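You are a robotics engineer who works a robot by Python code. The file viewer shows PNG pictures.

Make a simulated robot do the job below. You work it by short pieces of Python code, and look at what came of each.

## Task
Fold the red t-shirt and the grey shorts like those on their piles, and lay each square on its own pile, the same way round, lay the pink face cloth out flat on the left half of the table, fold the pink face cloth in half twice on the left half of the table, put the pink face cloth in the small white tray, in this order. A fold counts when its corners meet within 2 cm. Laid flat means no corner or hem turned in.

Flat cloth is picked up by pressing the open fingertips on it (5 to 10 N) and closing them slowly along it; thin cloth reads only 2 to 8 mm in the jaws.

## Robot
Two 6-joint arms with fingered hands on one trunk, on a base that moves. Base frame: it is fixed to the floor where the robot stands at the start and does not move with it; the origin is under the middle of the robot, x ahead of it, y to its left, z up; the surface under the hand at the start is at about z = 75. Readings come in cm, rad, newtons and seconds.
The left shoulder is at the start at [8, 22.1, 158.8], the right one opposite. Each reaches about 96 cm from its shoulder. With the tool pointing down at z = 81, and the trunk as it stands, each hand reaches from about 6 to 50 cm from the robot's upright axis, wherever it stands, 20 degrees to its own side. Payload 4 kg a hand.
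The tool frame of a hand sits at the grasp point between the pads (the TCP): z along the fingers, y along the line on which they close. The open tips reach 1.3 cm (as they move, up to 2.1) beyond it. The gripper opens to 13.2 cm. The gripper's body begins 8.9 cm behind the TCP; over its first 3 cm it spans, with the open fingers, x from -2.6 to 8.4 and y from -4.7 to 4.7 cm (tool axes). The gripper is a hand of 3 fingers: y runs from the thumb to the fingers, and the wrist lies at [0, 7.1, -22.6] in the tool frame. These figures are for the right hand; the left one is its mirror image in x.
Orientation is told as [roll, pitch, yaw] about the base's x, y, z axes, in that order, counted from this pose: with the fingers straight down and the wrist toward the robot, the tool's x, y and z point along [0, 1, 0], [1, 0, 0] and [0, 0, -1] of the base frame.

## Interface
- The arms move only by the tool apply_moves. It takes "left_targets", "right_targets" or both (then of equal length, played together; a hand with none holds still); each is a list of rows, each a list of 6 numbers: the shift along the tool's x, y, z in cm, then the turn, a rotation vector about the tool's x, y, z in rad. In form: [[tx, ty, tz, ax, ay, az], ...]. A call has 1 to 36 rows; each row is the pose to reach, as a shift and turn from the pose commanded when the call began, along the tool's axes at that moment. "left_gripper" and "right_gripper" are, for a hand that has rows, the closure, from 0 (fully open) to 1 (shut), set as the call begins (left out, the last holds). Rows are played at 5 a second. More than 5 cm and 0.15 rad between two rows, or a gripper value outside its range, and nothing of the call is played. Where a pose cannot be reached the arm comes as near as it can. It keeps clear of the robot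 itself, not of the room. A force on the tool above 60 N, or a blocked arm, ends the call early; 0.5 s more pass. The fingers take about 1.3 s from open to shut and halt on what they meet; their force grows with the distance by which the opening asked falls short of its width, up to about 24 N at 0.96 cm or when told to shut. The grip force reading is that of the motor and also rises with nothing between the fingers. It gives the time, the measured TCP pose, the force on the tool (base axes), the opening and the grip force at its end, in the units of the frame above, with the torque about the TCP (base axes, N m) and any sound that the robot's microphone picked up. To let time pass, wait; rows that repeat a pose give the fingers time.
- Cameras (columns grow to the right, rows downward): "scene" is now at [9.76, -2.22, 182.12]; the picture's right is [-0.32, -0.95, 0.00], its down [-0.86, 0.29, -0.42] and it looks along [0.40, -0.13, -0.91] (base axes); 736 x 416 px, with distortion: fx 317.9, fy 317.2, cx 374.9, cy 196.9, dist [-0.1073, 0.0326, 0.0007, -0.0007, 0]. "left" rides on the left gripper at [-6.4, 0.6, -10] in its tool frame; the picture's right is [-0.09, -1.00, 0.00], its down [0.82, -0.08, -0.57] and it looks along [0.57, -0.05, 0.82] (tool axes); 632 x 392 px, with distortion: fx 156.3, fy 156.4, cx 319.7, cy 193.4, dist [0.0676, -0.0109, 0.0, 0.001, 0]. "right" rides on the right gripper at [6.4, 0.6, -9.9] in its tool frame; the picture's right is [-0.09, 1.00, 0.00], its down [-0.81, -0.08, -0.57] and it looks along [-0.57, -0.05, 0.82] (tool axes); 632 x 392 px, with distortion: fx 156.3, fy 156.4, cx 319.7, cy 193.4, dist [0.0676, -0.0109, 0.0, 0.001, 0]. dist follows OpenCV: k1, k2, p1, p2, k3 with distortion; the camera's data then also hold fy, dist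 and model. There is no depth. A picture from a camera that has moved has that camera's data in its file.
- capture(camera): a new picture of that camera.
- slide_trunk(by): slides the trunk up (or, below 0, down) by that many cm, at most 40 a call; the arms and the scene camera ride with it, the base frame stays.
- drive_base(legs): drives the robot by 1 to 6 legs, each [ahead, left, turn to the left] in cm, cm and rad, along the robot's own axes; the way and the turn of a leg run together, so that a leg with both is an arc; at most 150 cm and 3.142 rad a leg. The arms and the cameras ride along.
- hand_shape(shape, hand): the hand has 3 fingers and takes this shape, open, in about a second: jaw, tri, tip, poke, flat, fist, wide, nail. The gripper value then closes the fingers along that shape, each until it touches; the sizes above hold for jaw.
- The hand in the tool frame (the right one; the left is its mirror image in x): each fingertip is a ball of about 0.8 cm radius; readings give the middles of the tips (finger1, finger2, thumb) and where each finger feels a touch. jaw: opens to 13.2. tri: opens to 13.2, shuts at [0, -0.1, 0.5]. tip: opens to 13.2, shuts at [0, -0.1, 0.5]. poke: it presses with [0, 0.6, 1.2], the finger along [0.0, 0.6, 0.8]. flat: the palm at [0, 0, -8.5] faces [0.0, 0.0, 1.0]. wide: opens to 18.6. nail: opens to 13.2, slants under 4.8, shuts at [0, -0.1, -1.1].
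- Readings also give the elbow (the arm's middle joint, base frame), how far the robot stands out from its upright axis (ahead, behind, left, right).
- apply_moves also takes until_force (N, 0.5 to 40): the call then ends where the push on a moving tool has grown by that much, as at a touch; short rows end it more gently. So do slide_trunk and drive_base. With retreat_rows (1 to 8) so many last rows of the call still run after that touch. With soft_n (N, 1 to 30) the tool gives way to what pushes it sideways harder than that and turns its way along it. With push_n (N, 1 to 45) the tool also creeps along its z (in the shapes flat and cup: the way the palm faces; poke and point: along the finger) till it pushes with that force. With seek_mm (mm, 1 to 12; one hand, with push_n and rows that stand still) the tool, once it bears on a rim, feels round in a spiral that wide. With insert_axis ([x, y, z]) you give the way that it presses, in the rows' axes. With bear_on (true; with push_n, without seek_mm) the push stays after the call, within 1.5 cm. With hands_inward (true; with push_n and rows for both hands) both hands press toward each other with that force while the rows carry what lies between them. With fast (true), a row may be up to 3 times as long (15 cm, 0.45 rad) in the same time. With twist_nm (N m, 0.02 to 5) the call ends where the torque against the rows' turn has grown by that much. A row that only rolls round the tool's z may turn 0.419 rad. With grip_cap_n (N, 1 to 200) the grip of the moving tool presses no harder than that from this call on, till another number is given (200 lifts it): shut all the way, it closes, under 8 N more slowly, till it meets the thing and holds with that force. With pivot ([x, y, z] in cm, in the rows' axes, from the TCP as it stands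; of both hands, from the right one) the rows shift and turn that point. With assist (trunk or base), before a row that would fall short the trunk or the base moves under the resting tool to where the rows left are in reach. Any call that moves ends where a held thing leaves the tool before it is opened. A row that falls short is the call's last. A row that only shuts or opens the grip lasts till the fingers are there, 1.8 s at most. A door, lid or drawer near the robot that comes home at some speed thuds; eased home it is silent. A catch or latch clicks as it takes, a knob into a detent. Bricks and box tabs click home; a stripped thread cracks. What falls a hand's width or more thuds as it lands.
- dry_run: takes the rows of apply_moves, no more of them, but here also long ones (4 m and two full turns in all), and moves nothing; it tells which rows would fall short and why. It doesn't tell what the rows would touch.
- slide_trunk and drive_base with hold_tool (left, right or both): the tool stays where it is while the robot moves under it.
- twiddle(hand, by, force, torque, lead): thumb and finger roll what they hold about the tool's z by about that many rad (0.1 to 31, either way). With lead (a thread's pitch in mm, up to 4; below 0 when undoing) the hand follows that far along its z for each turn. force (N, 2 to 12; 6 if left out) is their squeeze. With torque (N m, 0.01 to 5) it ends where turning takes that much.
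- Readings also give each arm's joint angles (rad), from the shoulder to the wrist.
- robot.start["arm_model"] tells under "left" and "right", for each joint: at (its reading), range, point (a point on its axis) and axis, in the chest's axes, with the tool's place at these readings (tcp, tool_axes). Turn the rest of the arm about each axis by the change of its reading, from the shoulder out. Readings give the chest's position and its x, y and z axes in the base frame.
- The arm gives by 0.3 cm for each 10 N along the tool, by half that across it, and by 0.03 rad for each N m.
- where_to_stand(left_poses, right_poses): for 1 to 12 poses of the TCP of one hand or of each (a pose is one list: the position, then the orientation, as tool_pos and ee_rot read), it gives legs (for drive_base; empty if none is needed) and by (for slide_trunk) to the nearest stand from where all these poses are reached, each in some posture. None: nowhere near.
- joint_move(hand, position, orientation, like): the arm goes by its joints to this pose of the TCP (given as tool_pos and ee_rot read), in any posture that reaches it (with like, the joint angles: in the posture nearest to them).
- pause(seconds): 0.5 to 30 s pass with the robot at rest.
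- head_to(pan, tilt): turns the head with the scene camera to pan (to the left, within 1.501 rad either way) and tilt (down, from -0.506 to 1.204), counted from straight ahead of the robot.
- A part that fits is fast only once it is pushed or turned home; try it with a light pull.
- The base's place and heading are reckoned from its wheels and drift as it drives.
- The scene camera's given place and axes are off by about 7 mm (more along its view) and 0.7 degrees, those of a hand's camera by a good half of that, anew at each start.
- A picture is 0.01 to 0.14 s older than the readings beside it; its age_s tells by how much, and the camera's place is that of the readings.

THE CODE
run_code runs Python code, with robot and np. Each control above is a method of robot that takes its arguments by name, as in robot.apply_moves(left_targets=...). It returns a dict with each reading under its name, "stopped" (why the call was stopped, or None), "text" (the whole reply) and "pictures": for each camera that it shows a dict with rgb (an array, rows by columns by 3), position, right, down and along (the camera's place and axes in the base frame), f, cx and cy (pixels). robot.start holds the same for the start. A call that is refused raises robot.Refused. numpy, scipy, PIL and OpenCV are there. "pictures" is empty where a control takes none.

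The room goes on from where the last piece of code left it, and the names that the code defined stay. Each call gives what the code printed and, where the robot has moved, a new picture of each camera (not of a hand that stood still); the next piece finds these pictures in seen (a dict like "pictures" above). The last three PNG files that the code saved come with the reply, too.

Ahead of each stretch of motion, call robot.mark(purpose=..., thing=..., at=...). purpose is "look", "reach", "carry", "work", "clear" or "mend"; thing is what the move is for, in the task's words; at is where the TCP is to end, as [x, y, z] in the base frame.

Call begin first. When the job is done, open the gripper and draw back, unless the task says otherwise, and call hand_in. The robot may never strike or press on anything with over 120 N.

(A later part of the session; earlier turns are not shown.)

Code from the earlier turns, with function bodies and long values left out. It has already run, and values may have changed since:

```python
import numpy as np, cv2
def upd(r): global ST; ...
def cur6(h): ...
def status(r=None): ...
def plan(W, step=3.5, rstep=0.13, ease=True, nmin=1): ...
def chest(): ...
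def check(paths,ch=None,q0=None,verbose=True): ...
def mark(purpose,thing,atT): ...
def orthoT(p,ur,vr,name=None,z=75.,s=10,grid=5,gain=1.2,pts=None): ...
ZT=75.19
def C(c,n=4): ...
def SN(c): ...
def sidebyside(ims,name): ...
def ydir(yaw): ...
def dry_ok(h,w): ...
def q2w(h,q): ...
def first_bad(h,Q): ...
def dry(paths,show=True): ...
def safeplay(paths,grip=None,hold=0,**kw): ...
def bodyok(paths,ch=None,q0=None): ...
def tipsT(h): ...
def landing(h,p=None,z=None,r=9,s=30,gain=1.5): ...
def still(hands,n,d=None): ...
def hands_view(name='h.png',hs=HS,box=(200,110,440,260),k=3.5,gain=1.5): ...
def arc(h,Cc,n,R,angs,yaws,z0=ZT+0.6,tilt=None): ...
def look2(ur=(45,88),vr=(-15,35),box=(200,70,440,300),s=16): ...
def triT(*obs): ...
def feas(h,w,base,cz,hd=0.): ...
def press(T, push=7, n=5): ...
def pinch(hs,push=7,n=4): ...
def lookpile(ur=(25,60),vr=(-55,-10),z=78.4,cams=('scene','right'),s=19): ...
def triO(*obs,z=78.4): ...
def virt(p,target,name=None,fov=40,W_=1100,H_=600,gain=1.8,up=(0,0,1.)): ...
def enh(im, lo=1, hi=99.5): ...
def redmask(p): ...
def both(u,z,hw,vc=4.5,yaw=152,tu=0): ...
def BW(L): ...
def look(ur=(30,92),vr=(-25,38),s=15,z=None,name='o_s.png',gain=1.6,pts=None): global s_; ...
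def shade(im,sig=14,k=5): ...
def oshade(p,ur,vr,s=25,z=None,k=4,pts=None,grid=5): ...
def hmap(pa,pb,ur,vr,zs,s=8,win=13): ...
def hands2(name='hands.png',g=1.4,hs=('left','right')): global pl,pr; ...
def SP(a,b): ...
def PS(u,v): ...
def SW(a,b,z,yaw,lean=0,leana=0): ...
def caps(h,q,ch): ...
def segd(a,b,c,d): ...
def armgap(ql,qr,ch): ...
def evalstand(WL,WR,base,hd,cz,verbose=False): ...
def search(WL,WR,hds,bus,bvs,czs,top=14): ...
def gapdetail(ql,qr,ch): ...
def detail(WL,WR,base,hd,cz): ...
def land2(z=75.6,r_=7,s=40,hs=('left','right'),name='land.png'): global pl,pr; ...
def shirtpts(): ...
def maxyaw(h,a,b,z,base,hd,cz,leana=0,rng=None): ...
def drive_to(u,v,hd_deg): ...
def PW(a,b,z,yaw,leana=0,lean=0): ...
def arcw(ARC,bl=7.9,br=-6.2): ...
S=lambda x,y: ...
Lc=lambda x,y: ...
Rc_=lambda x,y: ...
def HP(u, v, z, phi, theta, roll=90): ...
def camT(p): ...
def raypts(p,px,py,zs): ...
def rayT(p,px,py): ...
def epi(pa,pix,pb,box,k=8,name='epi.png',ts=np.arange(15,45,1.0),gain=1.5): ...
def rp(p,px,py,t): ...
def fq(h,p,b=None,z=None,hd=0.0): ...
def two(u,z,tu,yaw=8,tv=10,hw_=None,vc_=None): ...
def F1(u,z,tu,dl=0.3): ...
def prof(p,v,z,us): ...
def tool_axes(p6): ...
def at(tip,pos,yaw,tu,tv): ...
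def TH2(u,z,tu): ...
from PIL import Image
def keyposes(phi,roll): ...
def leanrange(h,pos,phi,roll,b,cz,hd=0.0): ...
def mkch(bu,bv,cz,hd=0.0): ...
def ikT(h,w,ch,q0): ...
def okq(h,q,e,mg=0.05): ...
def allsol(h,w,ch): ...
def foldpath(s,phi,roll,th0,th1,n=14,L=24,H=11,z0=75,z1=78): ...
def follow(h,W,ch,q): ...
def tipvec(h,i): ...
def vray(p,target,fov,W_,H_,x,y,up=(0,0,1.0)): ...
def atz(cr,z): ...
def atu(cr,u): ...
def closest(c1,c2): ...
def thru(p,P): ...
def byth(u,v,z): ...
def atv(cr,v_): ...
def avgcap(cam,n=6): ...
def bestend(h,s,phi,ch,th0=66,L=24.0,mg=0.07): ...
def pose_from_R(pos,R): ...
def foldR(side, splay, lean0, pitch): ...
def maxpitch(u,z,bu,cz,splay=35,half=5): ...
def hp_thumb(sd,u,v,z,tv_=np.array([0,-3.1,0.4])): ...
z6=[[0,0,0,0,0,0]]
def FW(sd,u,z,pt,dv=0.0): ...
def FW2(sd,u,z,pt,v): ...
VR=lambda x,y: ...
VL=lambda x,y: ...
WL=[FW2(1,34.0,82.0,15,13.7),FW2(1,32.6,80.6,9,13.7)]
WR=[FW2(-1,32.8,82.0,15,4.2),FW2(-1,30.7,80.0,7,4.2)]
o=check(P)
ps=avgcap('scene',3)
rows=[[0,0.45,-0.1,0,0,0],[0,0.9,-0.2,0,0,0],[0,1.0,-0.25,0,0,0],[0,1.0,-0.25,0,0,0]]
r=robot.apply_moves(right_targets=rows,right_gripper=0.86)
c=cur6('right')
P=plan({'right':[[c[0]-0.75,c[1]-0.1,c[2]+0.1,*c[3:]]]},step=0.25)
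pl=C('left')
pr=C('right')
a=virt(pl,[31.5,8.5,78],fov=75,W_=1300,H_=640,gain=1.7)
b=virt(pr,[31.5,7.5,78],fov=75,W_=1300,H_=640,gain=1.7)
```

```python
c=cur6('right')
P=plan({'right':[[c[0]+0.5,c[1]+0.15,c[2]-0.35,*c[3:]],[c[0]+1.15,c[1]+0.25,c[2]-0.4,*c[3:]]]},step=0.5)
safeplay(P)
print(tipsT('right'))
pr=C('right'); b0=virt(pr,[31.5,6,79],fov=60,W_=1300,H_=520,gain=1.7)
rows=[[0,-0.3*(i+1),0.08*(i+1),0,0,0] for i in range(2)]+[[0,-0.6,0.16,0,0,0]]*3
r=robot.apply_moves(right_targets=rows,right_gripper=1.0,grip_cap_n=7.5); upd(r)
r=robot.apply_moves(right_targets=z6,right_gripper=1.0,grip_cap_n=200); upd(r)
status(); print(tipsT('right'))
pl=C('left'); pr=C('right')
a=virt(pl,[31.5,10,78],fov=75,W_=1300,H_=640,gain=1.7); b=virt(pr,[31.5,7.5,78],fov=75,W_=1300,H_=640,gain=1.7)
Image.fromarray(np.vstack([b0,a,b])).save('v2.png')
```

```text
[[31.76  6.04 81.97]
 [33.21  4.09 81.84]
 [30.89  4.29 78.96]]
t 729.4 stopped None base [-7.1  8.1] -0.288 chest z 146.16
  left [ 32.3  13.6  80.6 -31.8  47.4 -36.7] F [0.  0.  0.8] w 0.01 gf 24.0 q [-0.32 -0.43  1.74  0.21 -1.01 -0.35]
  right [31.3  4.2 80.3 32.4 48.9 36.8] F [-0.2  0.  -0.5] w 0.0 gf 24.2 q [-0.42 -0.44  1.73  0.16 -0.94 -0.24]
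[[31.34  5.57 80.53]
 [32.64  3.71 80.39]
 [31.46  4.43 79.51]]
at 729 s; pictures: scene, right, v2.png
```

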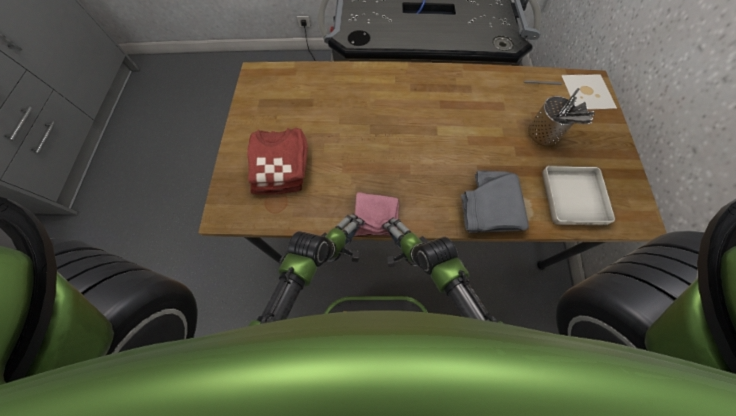

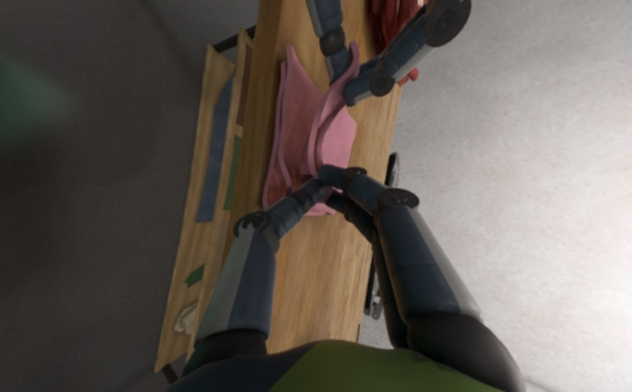

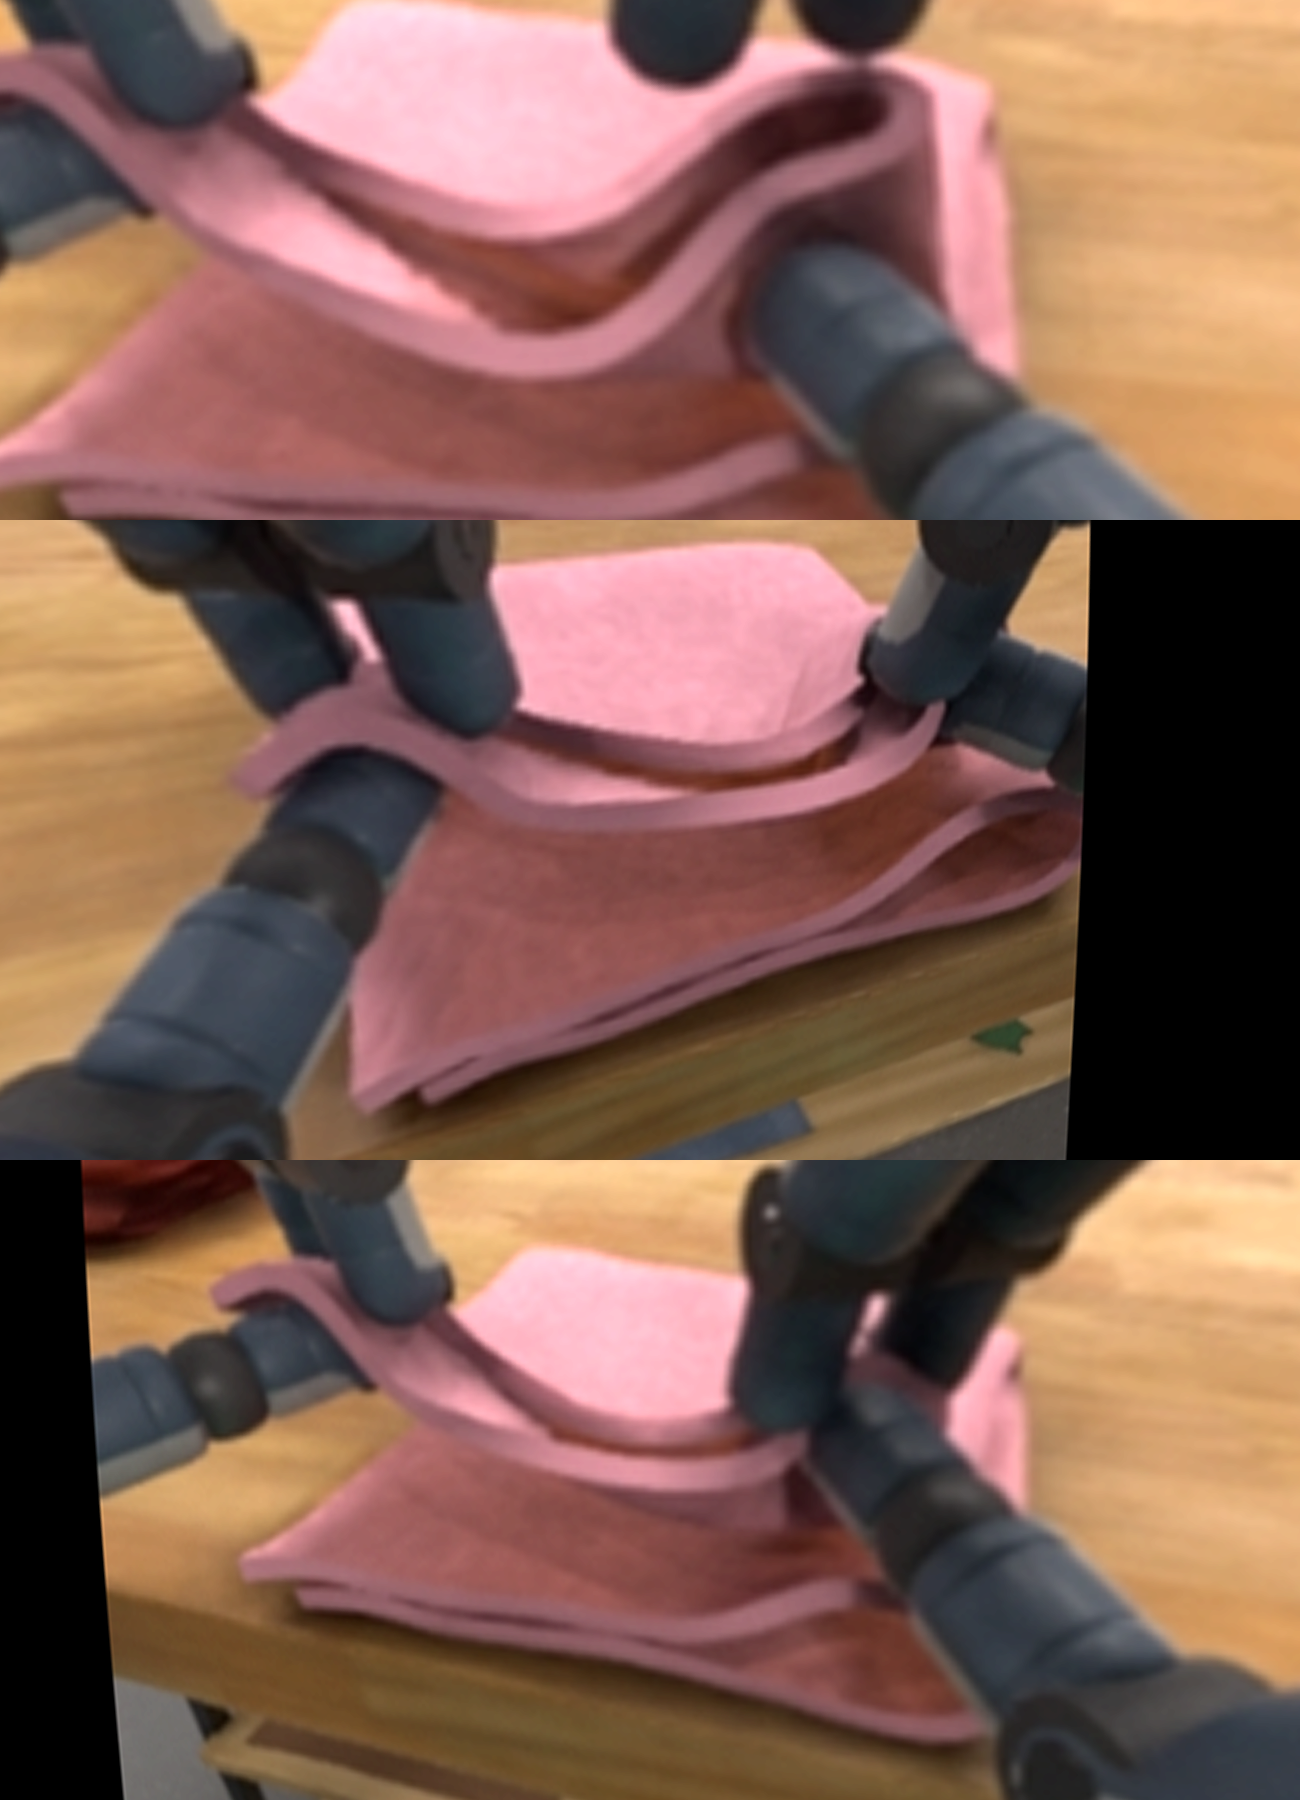

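```python
pl=avgcap('left',4); pr=avgcap('right',4); ps=avgcap('scene',6)
a=virt(pl,[30.5,14,76.2],fov=30,W_=700,H_=500,gain=1.7); b=virt(pr,[30.5,14,76.2],fov=24,W_=700,H_=500,gain=1.7)
c_=virt(pl,[31.5,4,79],fov=30,W_=700,H_=500,gain=1.8); d_=virt(pr,[31.8,4,79.6],fov=36,W_=700,H_=500,gain=1.9)
Image.fromarray(np.vstack([np.hstack([a,b]),np.hstack([c_,d_])])).save('v2.png')
a=orthoT(pl,(26,38),(-2,19),z=75.8,s=32,grid=1,gain=1.6); b=orthoT(pr,(26,38),(-2,19),z=75.8,s=32,grid=1,gain=1.6)
sidebyside([a,b],'ends.png')
orthoT(ps,(26,48),(-2,19),z=77,s=32,grid=1,gain=1.4,name='o_s.png');
print(camT(pl),camT(pr))
```

```text
[22.43 13.81 86.75] [20.26  4.36 85.8 ]
at 729 s; pictures: v2.png, ends.png, o_s.png
```

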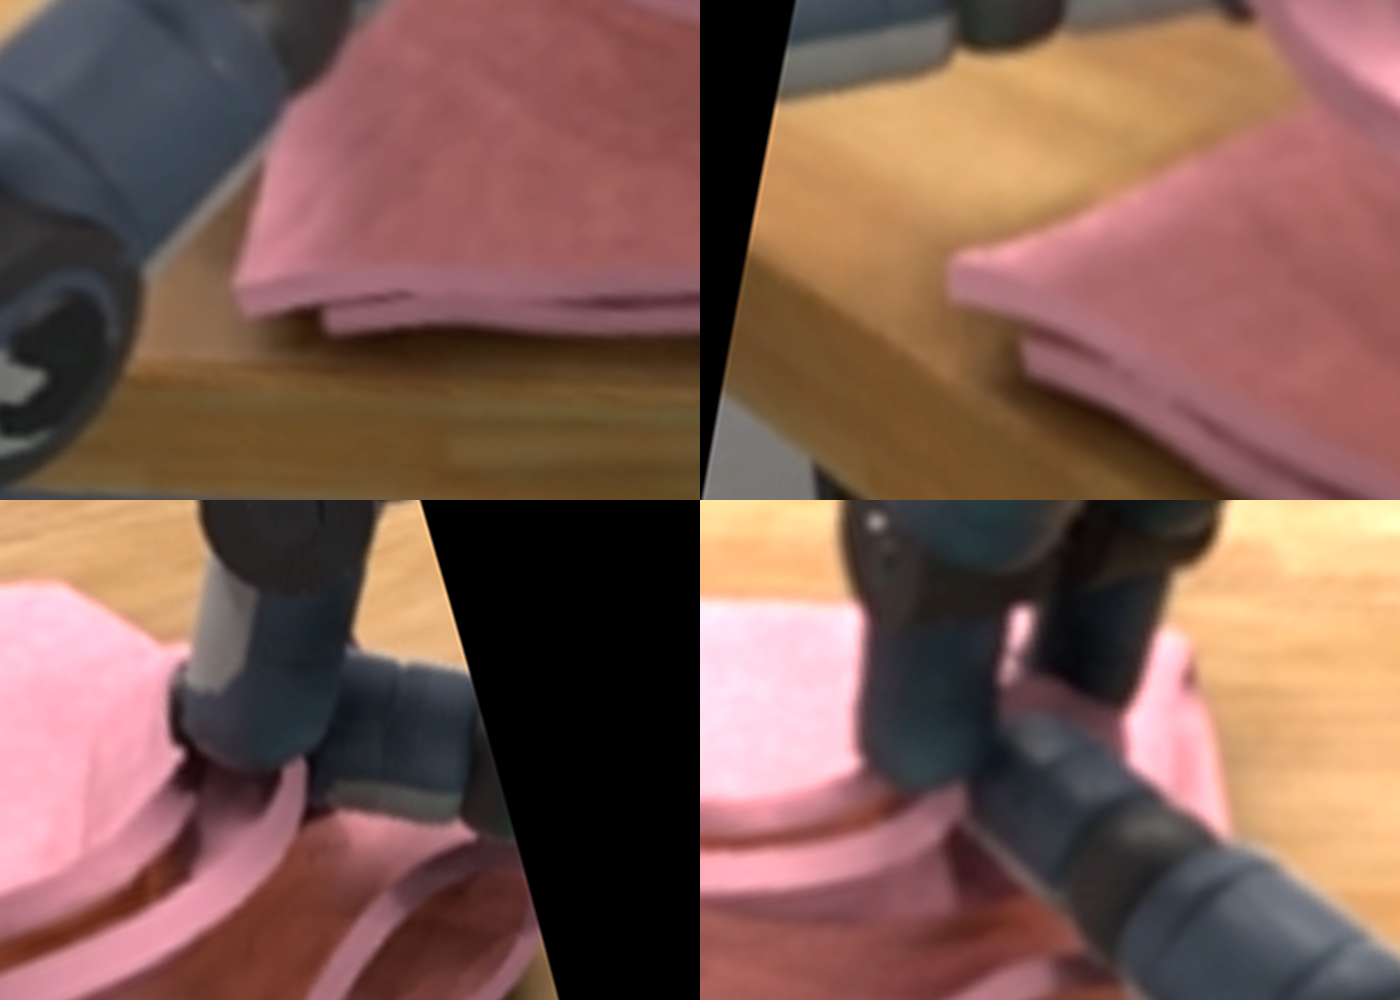

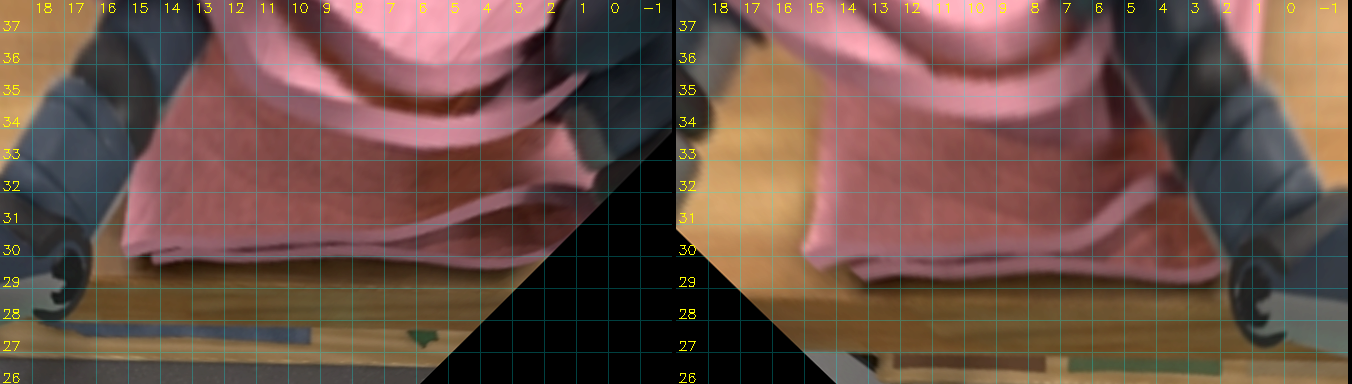

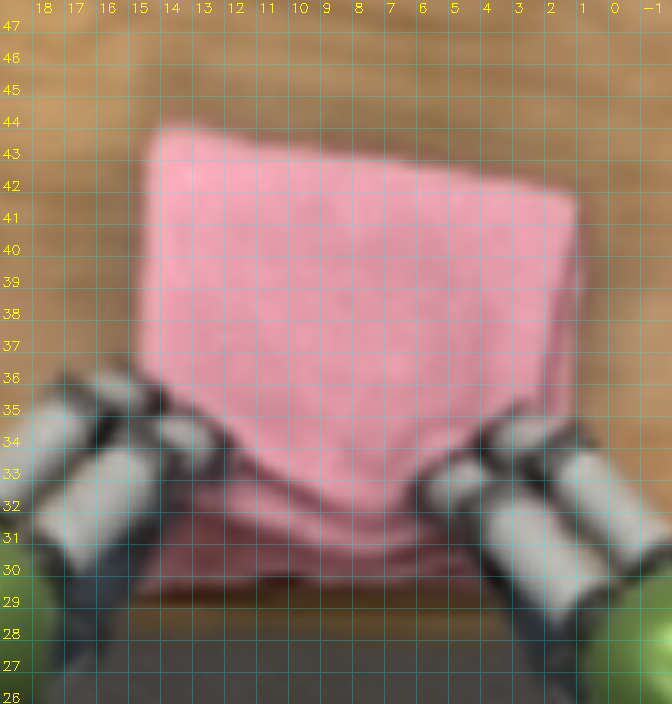

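```python
mark('work','pink face cloth, re-lay the flap',[30.9,13.35,78.1])
WL=[FW2(1,31.55,79.5,5,13.45),FW2(1,30.95,78.3,0,13.35)]
WR=[FW2(-1,30.9,80.0,4,4.05),FW2(-1,30.5,79.6,0,3.9)]
P=plan({'left':WL,'right':WR},step=0.5,rstep=0.04)
o=check(P); print(min(gapdetail(a,b,chest())[0][0] for a,b in zip(o['left'][0],o['right'][0])))
safeplay(P,until_force=4)
status(); print(tipsT('left'),tipsT('right'))
pl=avgcap('left',3); pr=avgcap('right',3); ps=avgcap('scene',4)
a=virt(pl,[30.5,11.5,77.3],fov=70,W_=1300,H_=560,gain=1.7); b=virt(pr,[30.5,8,77.3],fov=70,W_=1300,H_=560,gain=1.7)
Image.fromarray(np.vstack([a,b])).save('v2.png')
orthoT(ps,(26,48),(-2,19),z=77,s=32,grid=1,gain=1.4,name='o_s.png');
```

```text
chk left n 7 err 0.01 margin [1.44 0.69 0.82 2.66 1.01 2.66] maxdq [0.02 0.01 0.03 0.02 0.06 0.02] |q5|min 0.71 elbow zmin 111 qend [-0.42 -0.47  1.63  0.13 -0.71 -0.27]
 chk right n 7 err 0.02 margin [1.4  0.67 0.83 2.7  1.07 2.75] maxdq [0.01 0.01 0.01 0.01 0.04 0.01] |q5|min 0.74 elbow zmin 111 qend [-0.46 -0.49  1.68  0.1  -0.74 -0.21]
3.9
t 731.5 stopped None base [-7.1  8.1] -0.288 chest z 146.16
  left [ 31.2  13.2  78.6 -34.9  54.8 -38.5] F [-0.6  0.1  0.9] w 0.01 gf 24.2 q [-0.41 -0.46  1.63  0.14 -0.71 -0.29]
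  right [30.5  4.  79.4 35.1 54.7 38.4] F [ 0.4 -0.3 -0.4] w 0.0 gf 23.7 q [-0.48 -0.48  1.67  0.09 -0.73 -0.19]
[[31.01 11.81 78.78]
 [32.53 13.86 78.9 ]
 [31.3  13.19 77.63]] [[30.49  5.3  79.65]
 [31.8   3.44 79.68]
 [30.74  4.16 78.66]]
at 731 s; pictures: scene, right, left, v2.png, o_s.png
```

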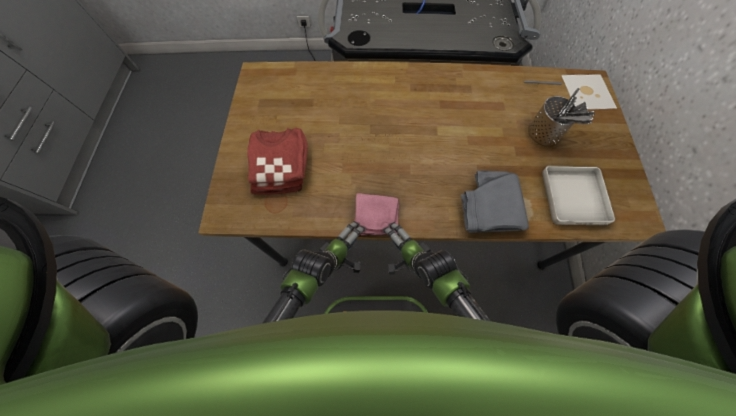

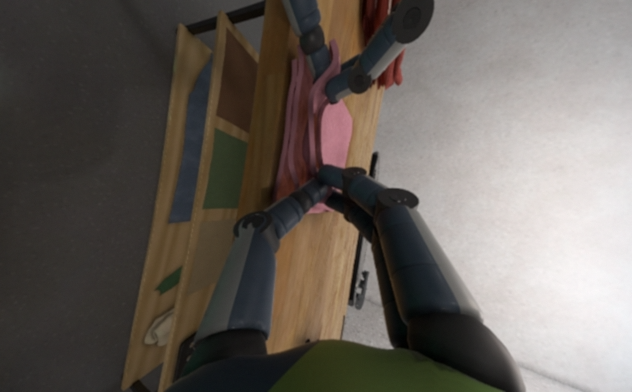

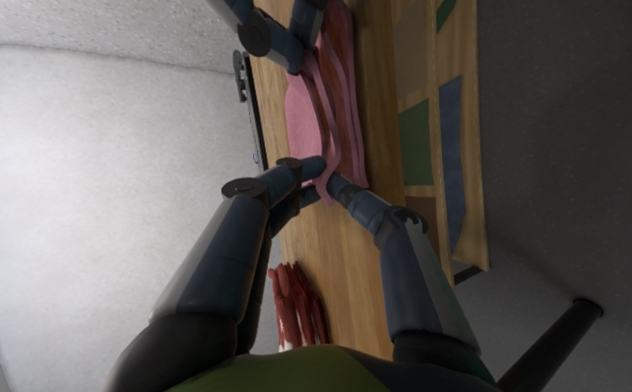

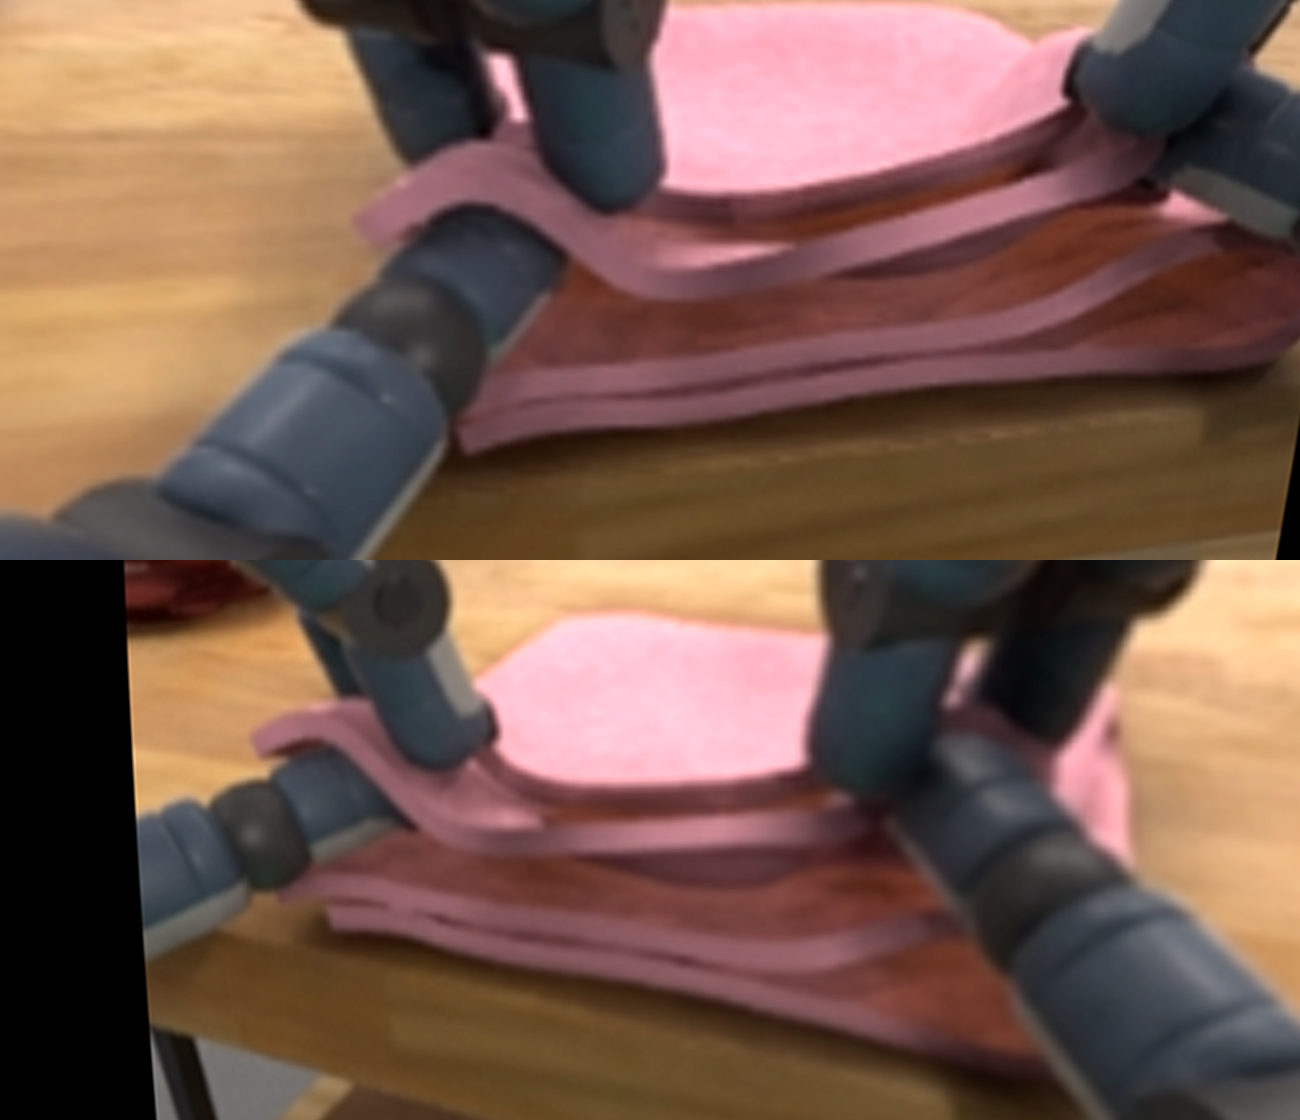

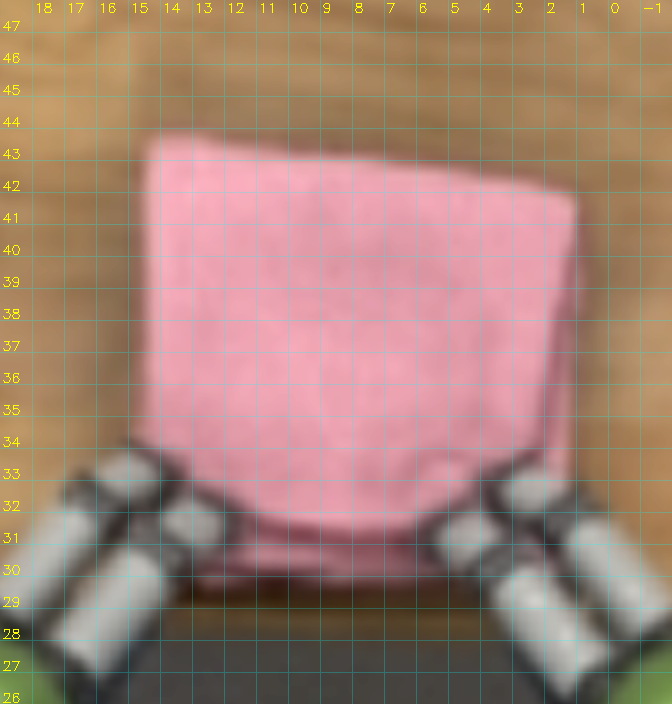

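```python
mark('clear','pink face cloth',[26,2.8,79.8])
cl=cur6('left'); cr=cur6('right')
WL=[FW2(1,cl[0]+0.05,cl[2]+0.5,0,13.25),FW2(1,cl[0]-1.6,cl[2]+0.55,0,13.6),FW2(1,cl[0]-4.8,cl[2]+0.3,0,15.0)]
WR=[FW2(-1,cr[0]+0.05,cr[2]+0.7,0,4.0),FW2(-1,cr[0]-1.6,cr[2]+0.7,0,3.6),FW2(-1,cr[0]-4.6,cr[2]+0.2,0,2.3)]
P=plan({'left':WL,'right':WR},step=0.7)
safeplay(P,grip={'left':0.87,'right':0.85},hold=1)
status()
pl=avgcap('left',3); pr=avgcap('right',3); ps=avgcap('scene',6)
a=virt(pl,[30.5,10.5,76.8],fov=60,W_=1300,H_=560,gain=1.7); b=virt(pr,[30.5,8,76.8],fov=60,W_=1300,H_=560,gain=1.7)
Image.fromarray(np.vstack([a,b])).save('v2.png')
orthoT(ps,(26,48),(-2,19),z=77,s=32,grid=1,gain=1.4,name='o_s.png');
```

```text
t 734.7 stopped None base [-7.1  8.1] -0.288 chest z 146.16
  left [ 26.4  15.   78.9 -34.9  54.7 -38.3] F [-0.7 -1.1  0. ] w 1.76 gf 0.1 q [-0.44 -0.58  1.69  0.13 -0.65 -0.26]
  right [25.9  2.2 79.7 35.1 54.7 38.4] F [ 0.4 -1.   0.3] w 2.09 gf 0.1 q [-0.53 -0.6   1.74  0.06 -0.67 -0.13]
at 735 s; pictures: scene, right, left, v2.png, o_s.png
```

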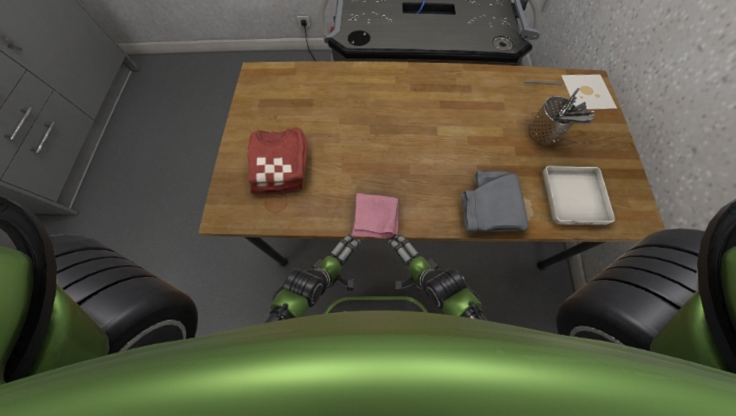

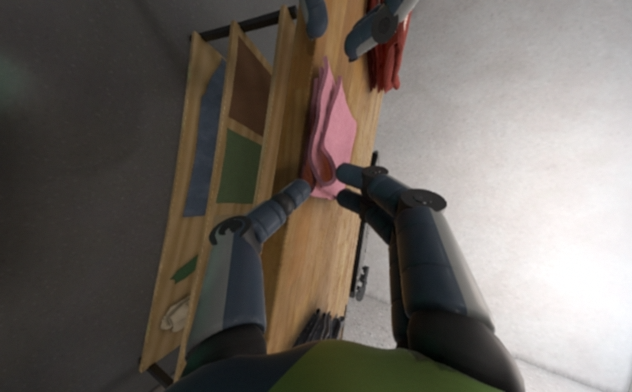

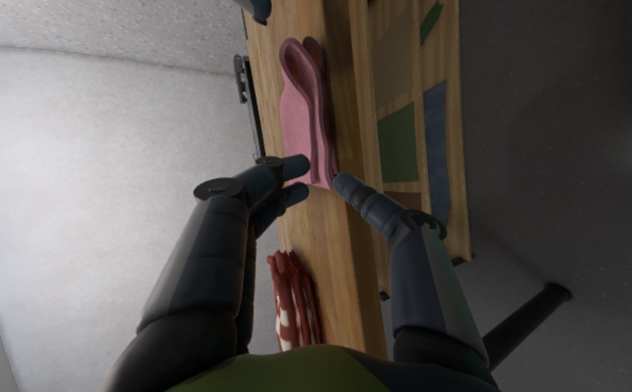

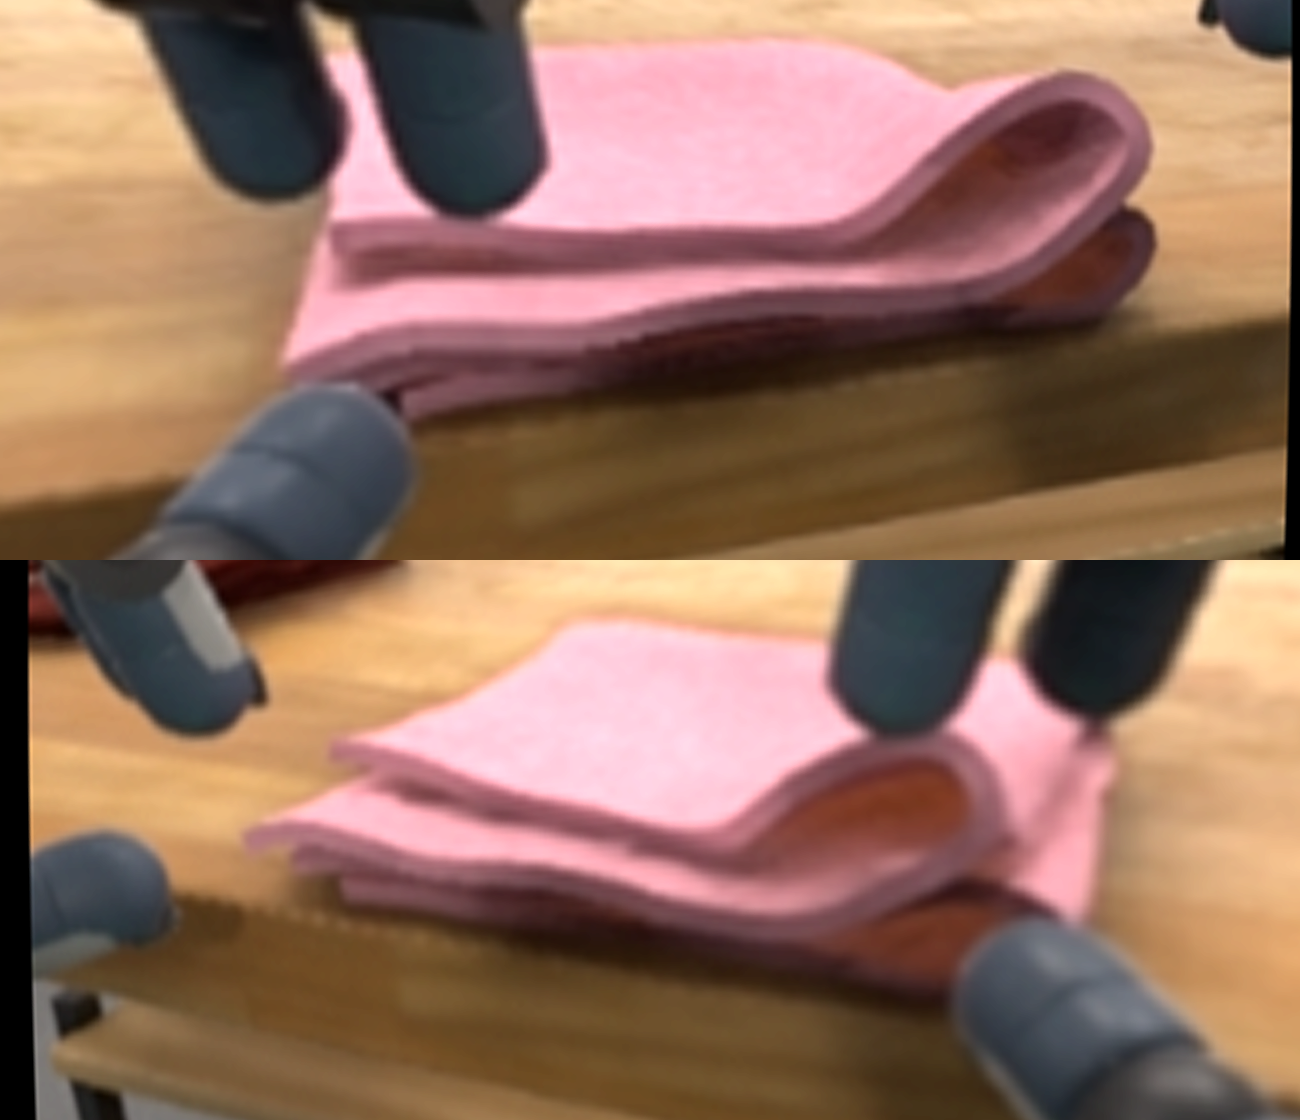

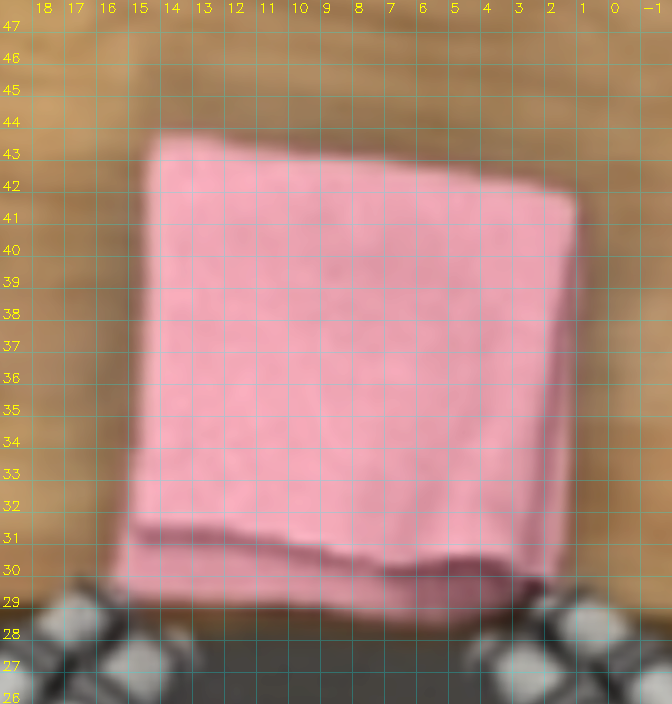

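```python
a=virt(pl,[30.3,14.8,76.8],fov=22,W_=700,H_=600,gain=1.7); b=virt(pr,[30.3,14.8,76.8],fov=18,W_=700,H_=600,gain=1.7)
Image.fromarray(np.hstack([a,b])).save('v2.png')
VL=lambda x,y: vray(pl,[30.5,10.5,76.8],60,1300,560,x,y)
VR=lambda x,y: vray(pr,[30.5,8,76.8],60,1300,560,x,y)
print('L1',closest(VL(333,225),VR(333,188)),closest(VL(333,225),thru(ps,[31.6,14.85,77])))
print('L2',closest(VL(282,358),VR(247,272)),closest(VL(282,358),thru(ps,[29.5,15.6,77])))
print('L4',closest(VL(402,395),VR(343,320)))
print('L3',atz(VR(293,293),75.9))
orthoT(ps,(26,36),(10,19),z=77,s=70,grid=1,gain=1.4,name='o_s.png');
```

```text
L1 (array([31.85, 14.94, 77.47]), np.float64(0.466930086813642)) (array([31.32, 14.88, 77.9 ]), np.float64(0.17599878031625824))
L2 (array([30.23, 15.86, 76.21]), np.float64(0.4494119776693824)) (array([29.57, 15.73, 76.77]), np.float64(0.21767794027182222))
L4 (array([30.78, 14.27, 75.15]), np.float64(0.3114731448736308))
L3 [29.8  14.61 75.9 ]
at 735 s; pictures: v2.png, o_s.png
```

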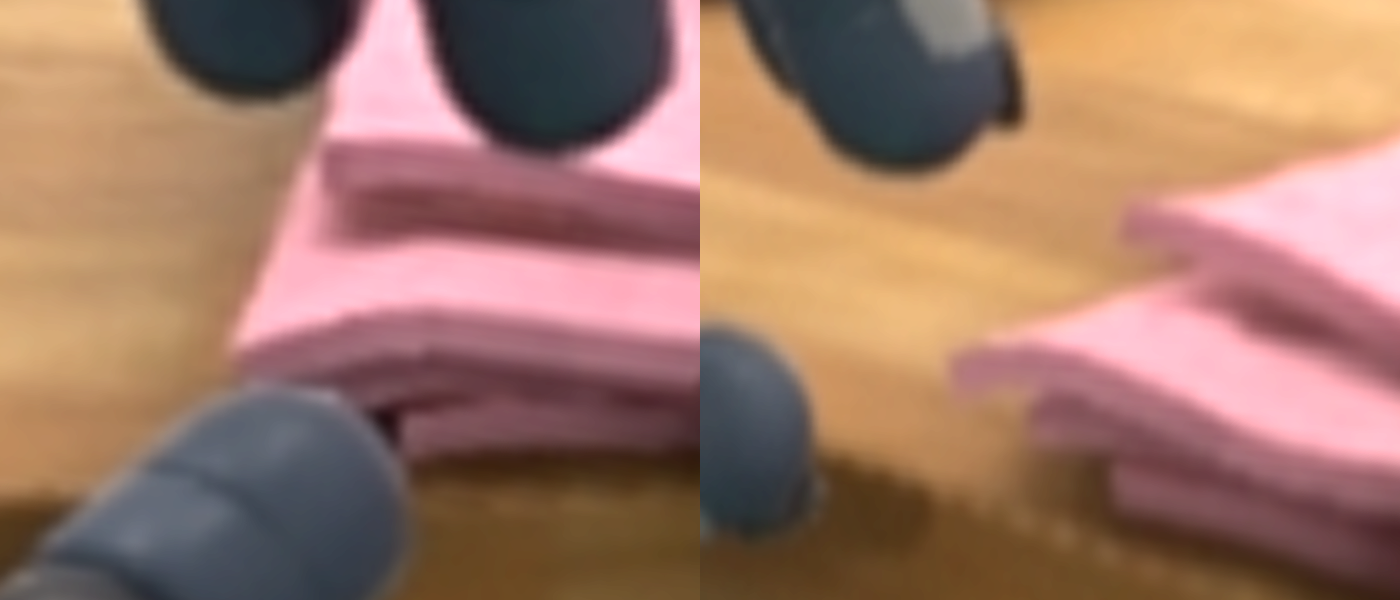

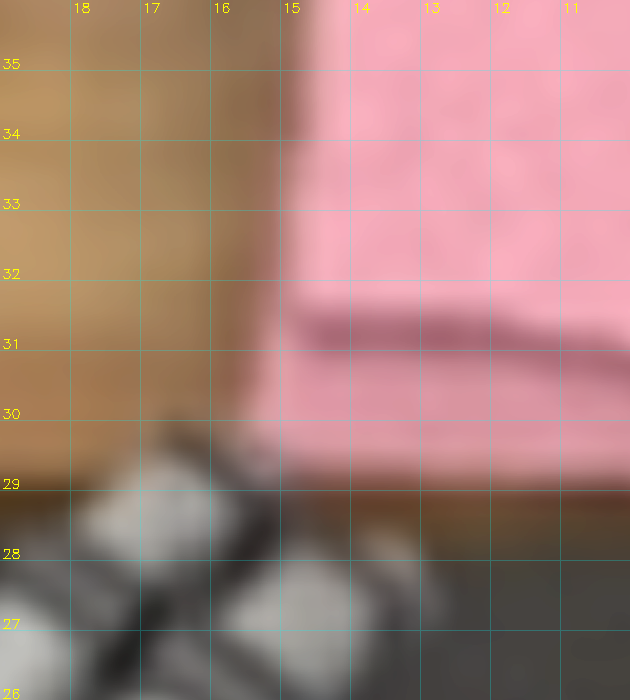

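```python
status()
import inspect
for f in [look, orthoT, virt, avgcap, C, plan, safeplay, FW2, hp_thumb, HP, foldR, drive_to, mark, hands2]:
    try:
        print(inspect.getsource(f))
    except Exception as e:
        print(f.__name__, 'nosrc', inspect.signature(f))
```

```text
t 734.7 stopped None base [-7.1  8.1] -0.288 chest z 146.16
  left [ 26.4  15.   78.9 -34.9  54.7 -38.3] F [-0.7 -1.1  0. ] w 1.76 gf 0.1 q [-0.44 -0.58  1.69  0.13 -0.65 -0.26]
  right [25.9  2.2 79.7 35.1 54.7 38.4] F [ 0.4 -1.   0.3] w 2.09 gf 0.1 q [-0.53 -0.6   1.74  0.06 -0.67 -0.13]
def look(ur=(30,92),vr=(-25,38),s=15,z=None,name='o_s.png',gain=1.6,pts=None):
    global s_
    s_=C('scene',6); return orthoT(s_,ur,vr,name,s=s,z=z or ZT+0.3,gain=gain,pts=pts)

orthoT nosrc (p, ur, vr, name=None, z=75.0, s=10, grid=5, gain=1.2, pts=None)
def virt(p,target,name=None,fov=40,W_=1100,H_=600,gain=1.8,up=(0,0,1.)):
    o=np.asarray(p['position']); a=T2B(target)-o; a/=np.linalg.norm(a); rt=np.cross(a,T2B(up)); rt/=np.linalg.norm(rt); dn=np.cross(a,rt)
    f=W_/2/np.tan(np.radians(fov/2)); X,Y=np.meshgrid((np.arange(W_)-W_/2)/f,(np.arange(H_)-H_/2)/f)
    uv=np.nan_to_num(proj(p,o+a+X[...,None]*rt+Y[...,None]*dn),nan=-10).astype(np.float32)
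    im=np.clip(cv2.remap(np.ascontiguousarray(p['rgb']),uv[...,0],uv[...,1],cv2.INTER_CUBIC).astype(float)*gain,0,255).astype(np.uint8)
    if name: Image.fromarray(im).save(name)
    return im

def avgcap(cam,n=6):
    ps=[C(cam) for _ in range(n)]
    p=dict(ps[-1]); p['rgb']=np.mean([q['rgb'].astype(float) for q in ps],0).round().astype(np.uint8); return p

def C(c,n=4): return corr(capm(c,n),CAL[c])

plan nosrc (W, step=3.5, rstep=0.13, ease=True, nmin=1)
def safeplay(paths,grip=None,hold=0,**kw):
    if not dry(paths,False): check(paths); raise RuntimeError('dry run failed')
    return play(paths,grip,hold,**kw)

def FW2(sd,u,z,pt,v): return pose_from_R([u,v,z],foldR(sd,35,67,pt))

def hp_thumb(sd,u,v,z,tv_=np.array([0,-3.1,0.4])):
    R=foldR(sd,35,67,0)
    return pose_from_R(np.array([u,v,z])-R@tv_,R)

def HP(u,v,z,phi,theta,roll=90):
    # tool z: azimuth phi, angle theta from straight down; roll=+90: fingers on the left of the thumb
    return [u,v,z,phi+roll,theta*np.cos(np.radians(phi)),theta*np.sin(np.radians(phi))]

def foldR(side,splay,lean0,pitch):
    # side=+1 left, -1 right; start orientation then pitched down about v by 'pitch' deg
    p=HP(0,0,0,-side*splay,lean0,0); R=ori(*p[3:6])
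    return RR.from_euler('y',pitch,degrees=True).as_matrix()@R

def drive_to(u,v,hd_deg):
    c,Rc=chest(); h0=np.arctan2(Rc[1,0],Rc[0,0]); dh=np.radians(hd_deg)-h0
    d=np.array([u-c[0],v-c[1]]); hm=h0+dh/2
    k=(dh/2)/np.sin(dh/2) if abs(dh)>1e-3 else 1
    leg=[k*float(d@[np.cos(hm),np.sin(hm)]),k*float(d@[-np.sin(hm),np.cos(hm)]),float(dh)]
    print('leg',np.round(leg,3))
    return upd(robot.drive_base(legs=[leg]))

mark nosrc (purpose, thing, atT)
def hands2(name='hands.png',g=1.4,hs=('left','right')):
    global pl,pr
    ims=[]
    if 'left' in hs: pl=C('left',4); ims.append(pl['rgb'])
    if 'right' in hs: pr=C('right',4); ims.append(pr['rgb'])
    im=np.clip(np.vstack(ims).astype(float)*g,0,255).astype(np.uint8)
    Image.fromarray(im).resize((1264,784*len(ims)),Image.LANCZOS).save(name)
at 735 s; pictures: none, as the robot has not moved
```

```python
s_=C('scene',6)
Image.fromarray(np.clip(s_['rgb'].astype(float)*1.4,0,255).astype(np.uint8)).resize((1472,832),Image.LANCZOS).save('scene.png')
orthoT(s_,(20,75),(-85,30),'o_s.png',s=12,z=ZT+0.5,gain=1.5)
hands2()
```

```text
at 735 s; pictures: scene.png, o_s.png, hands.png
```

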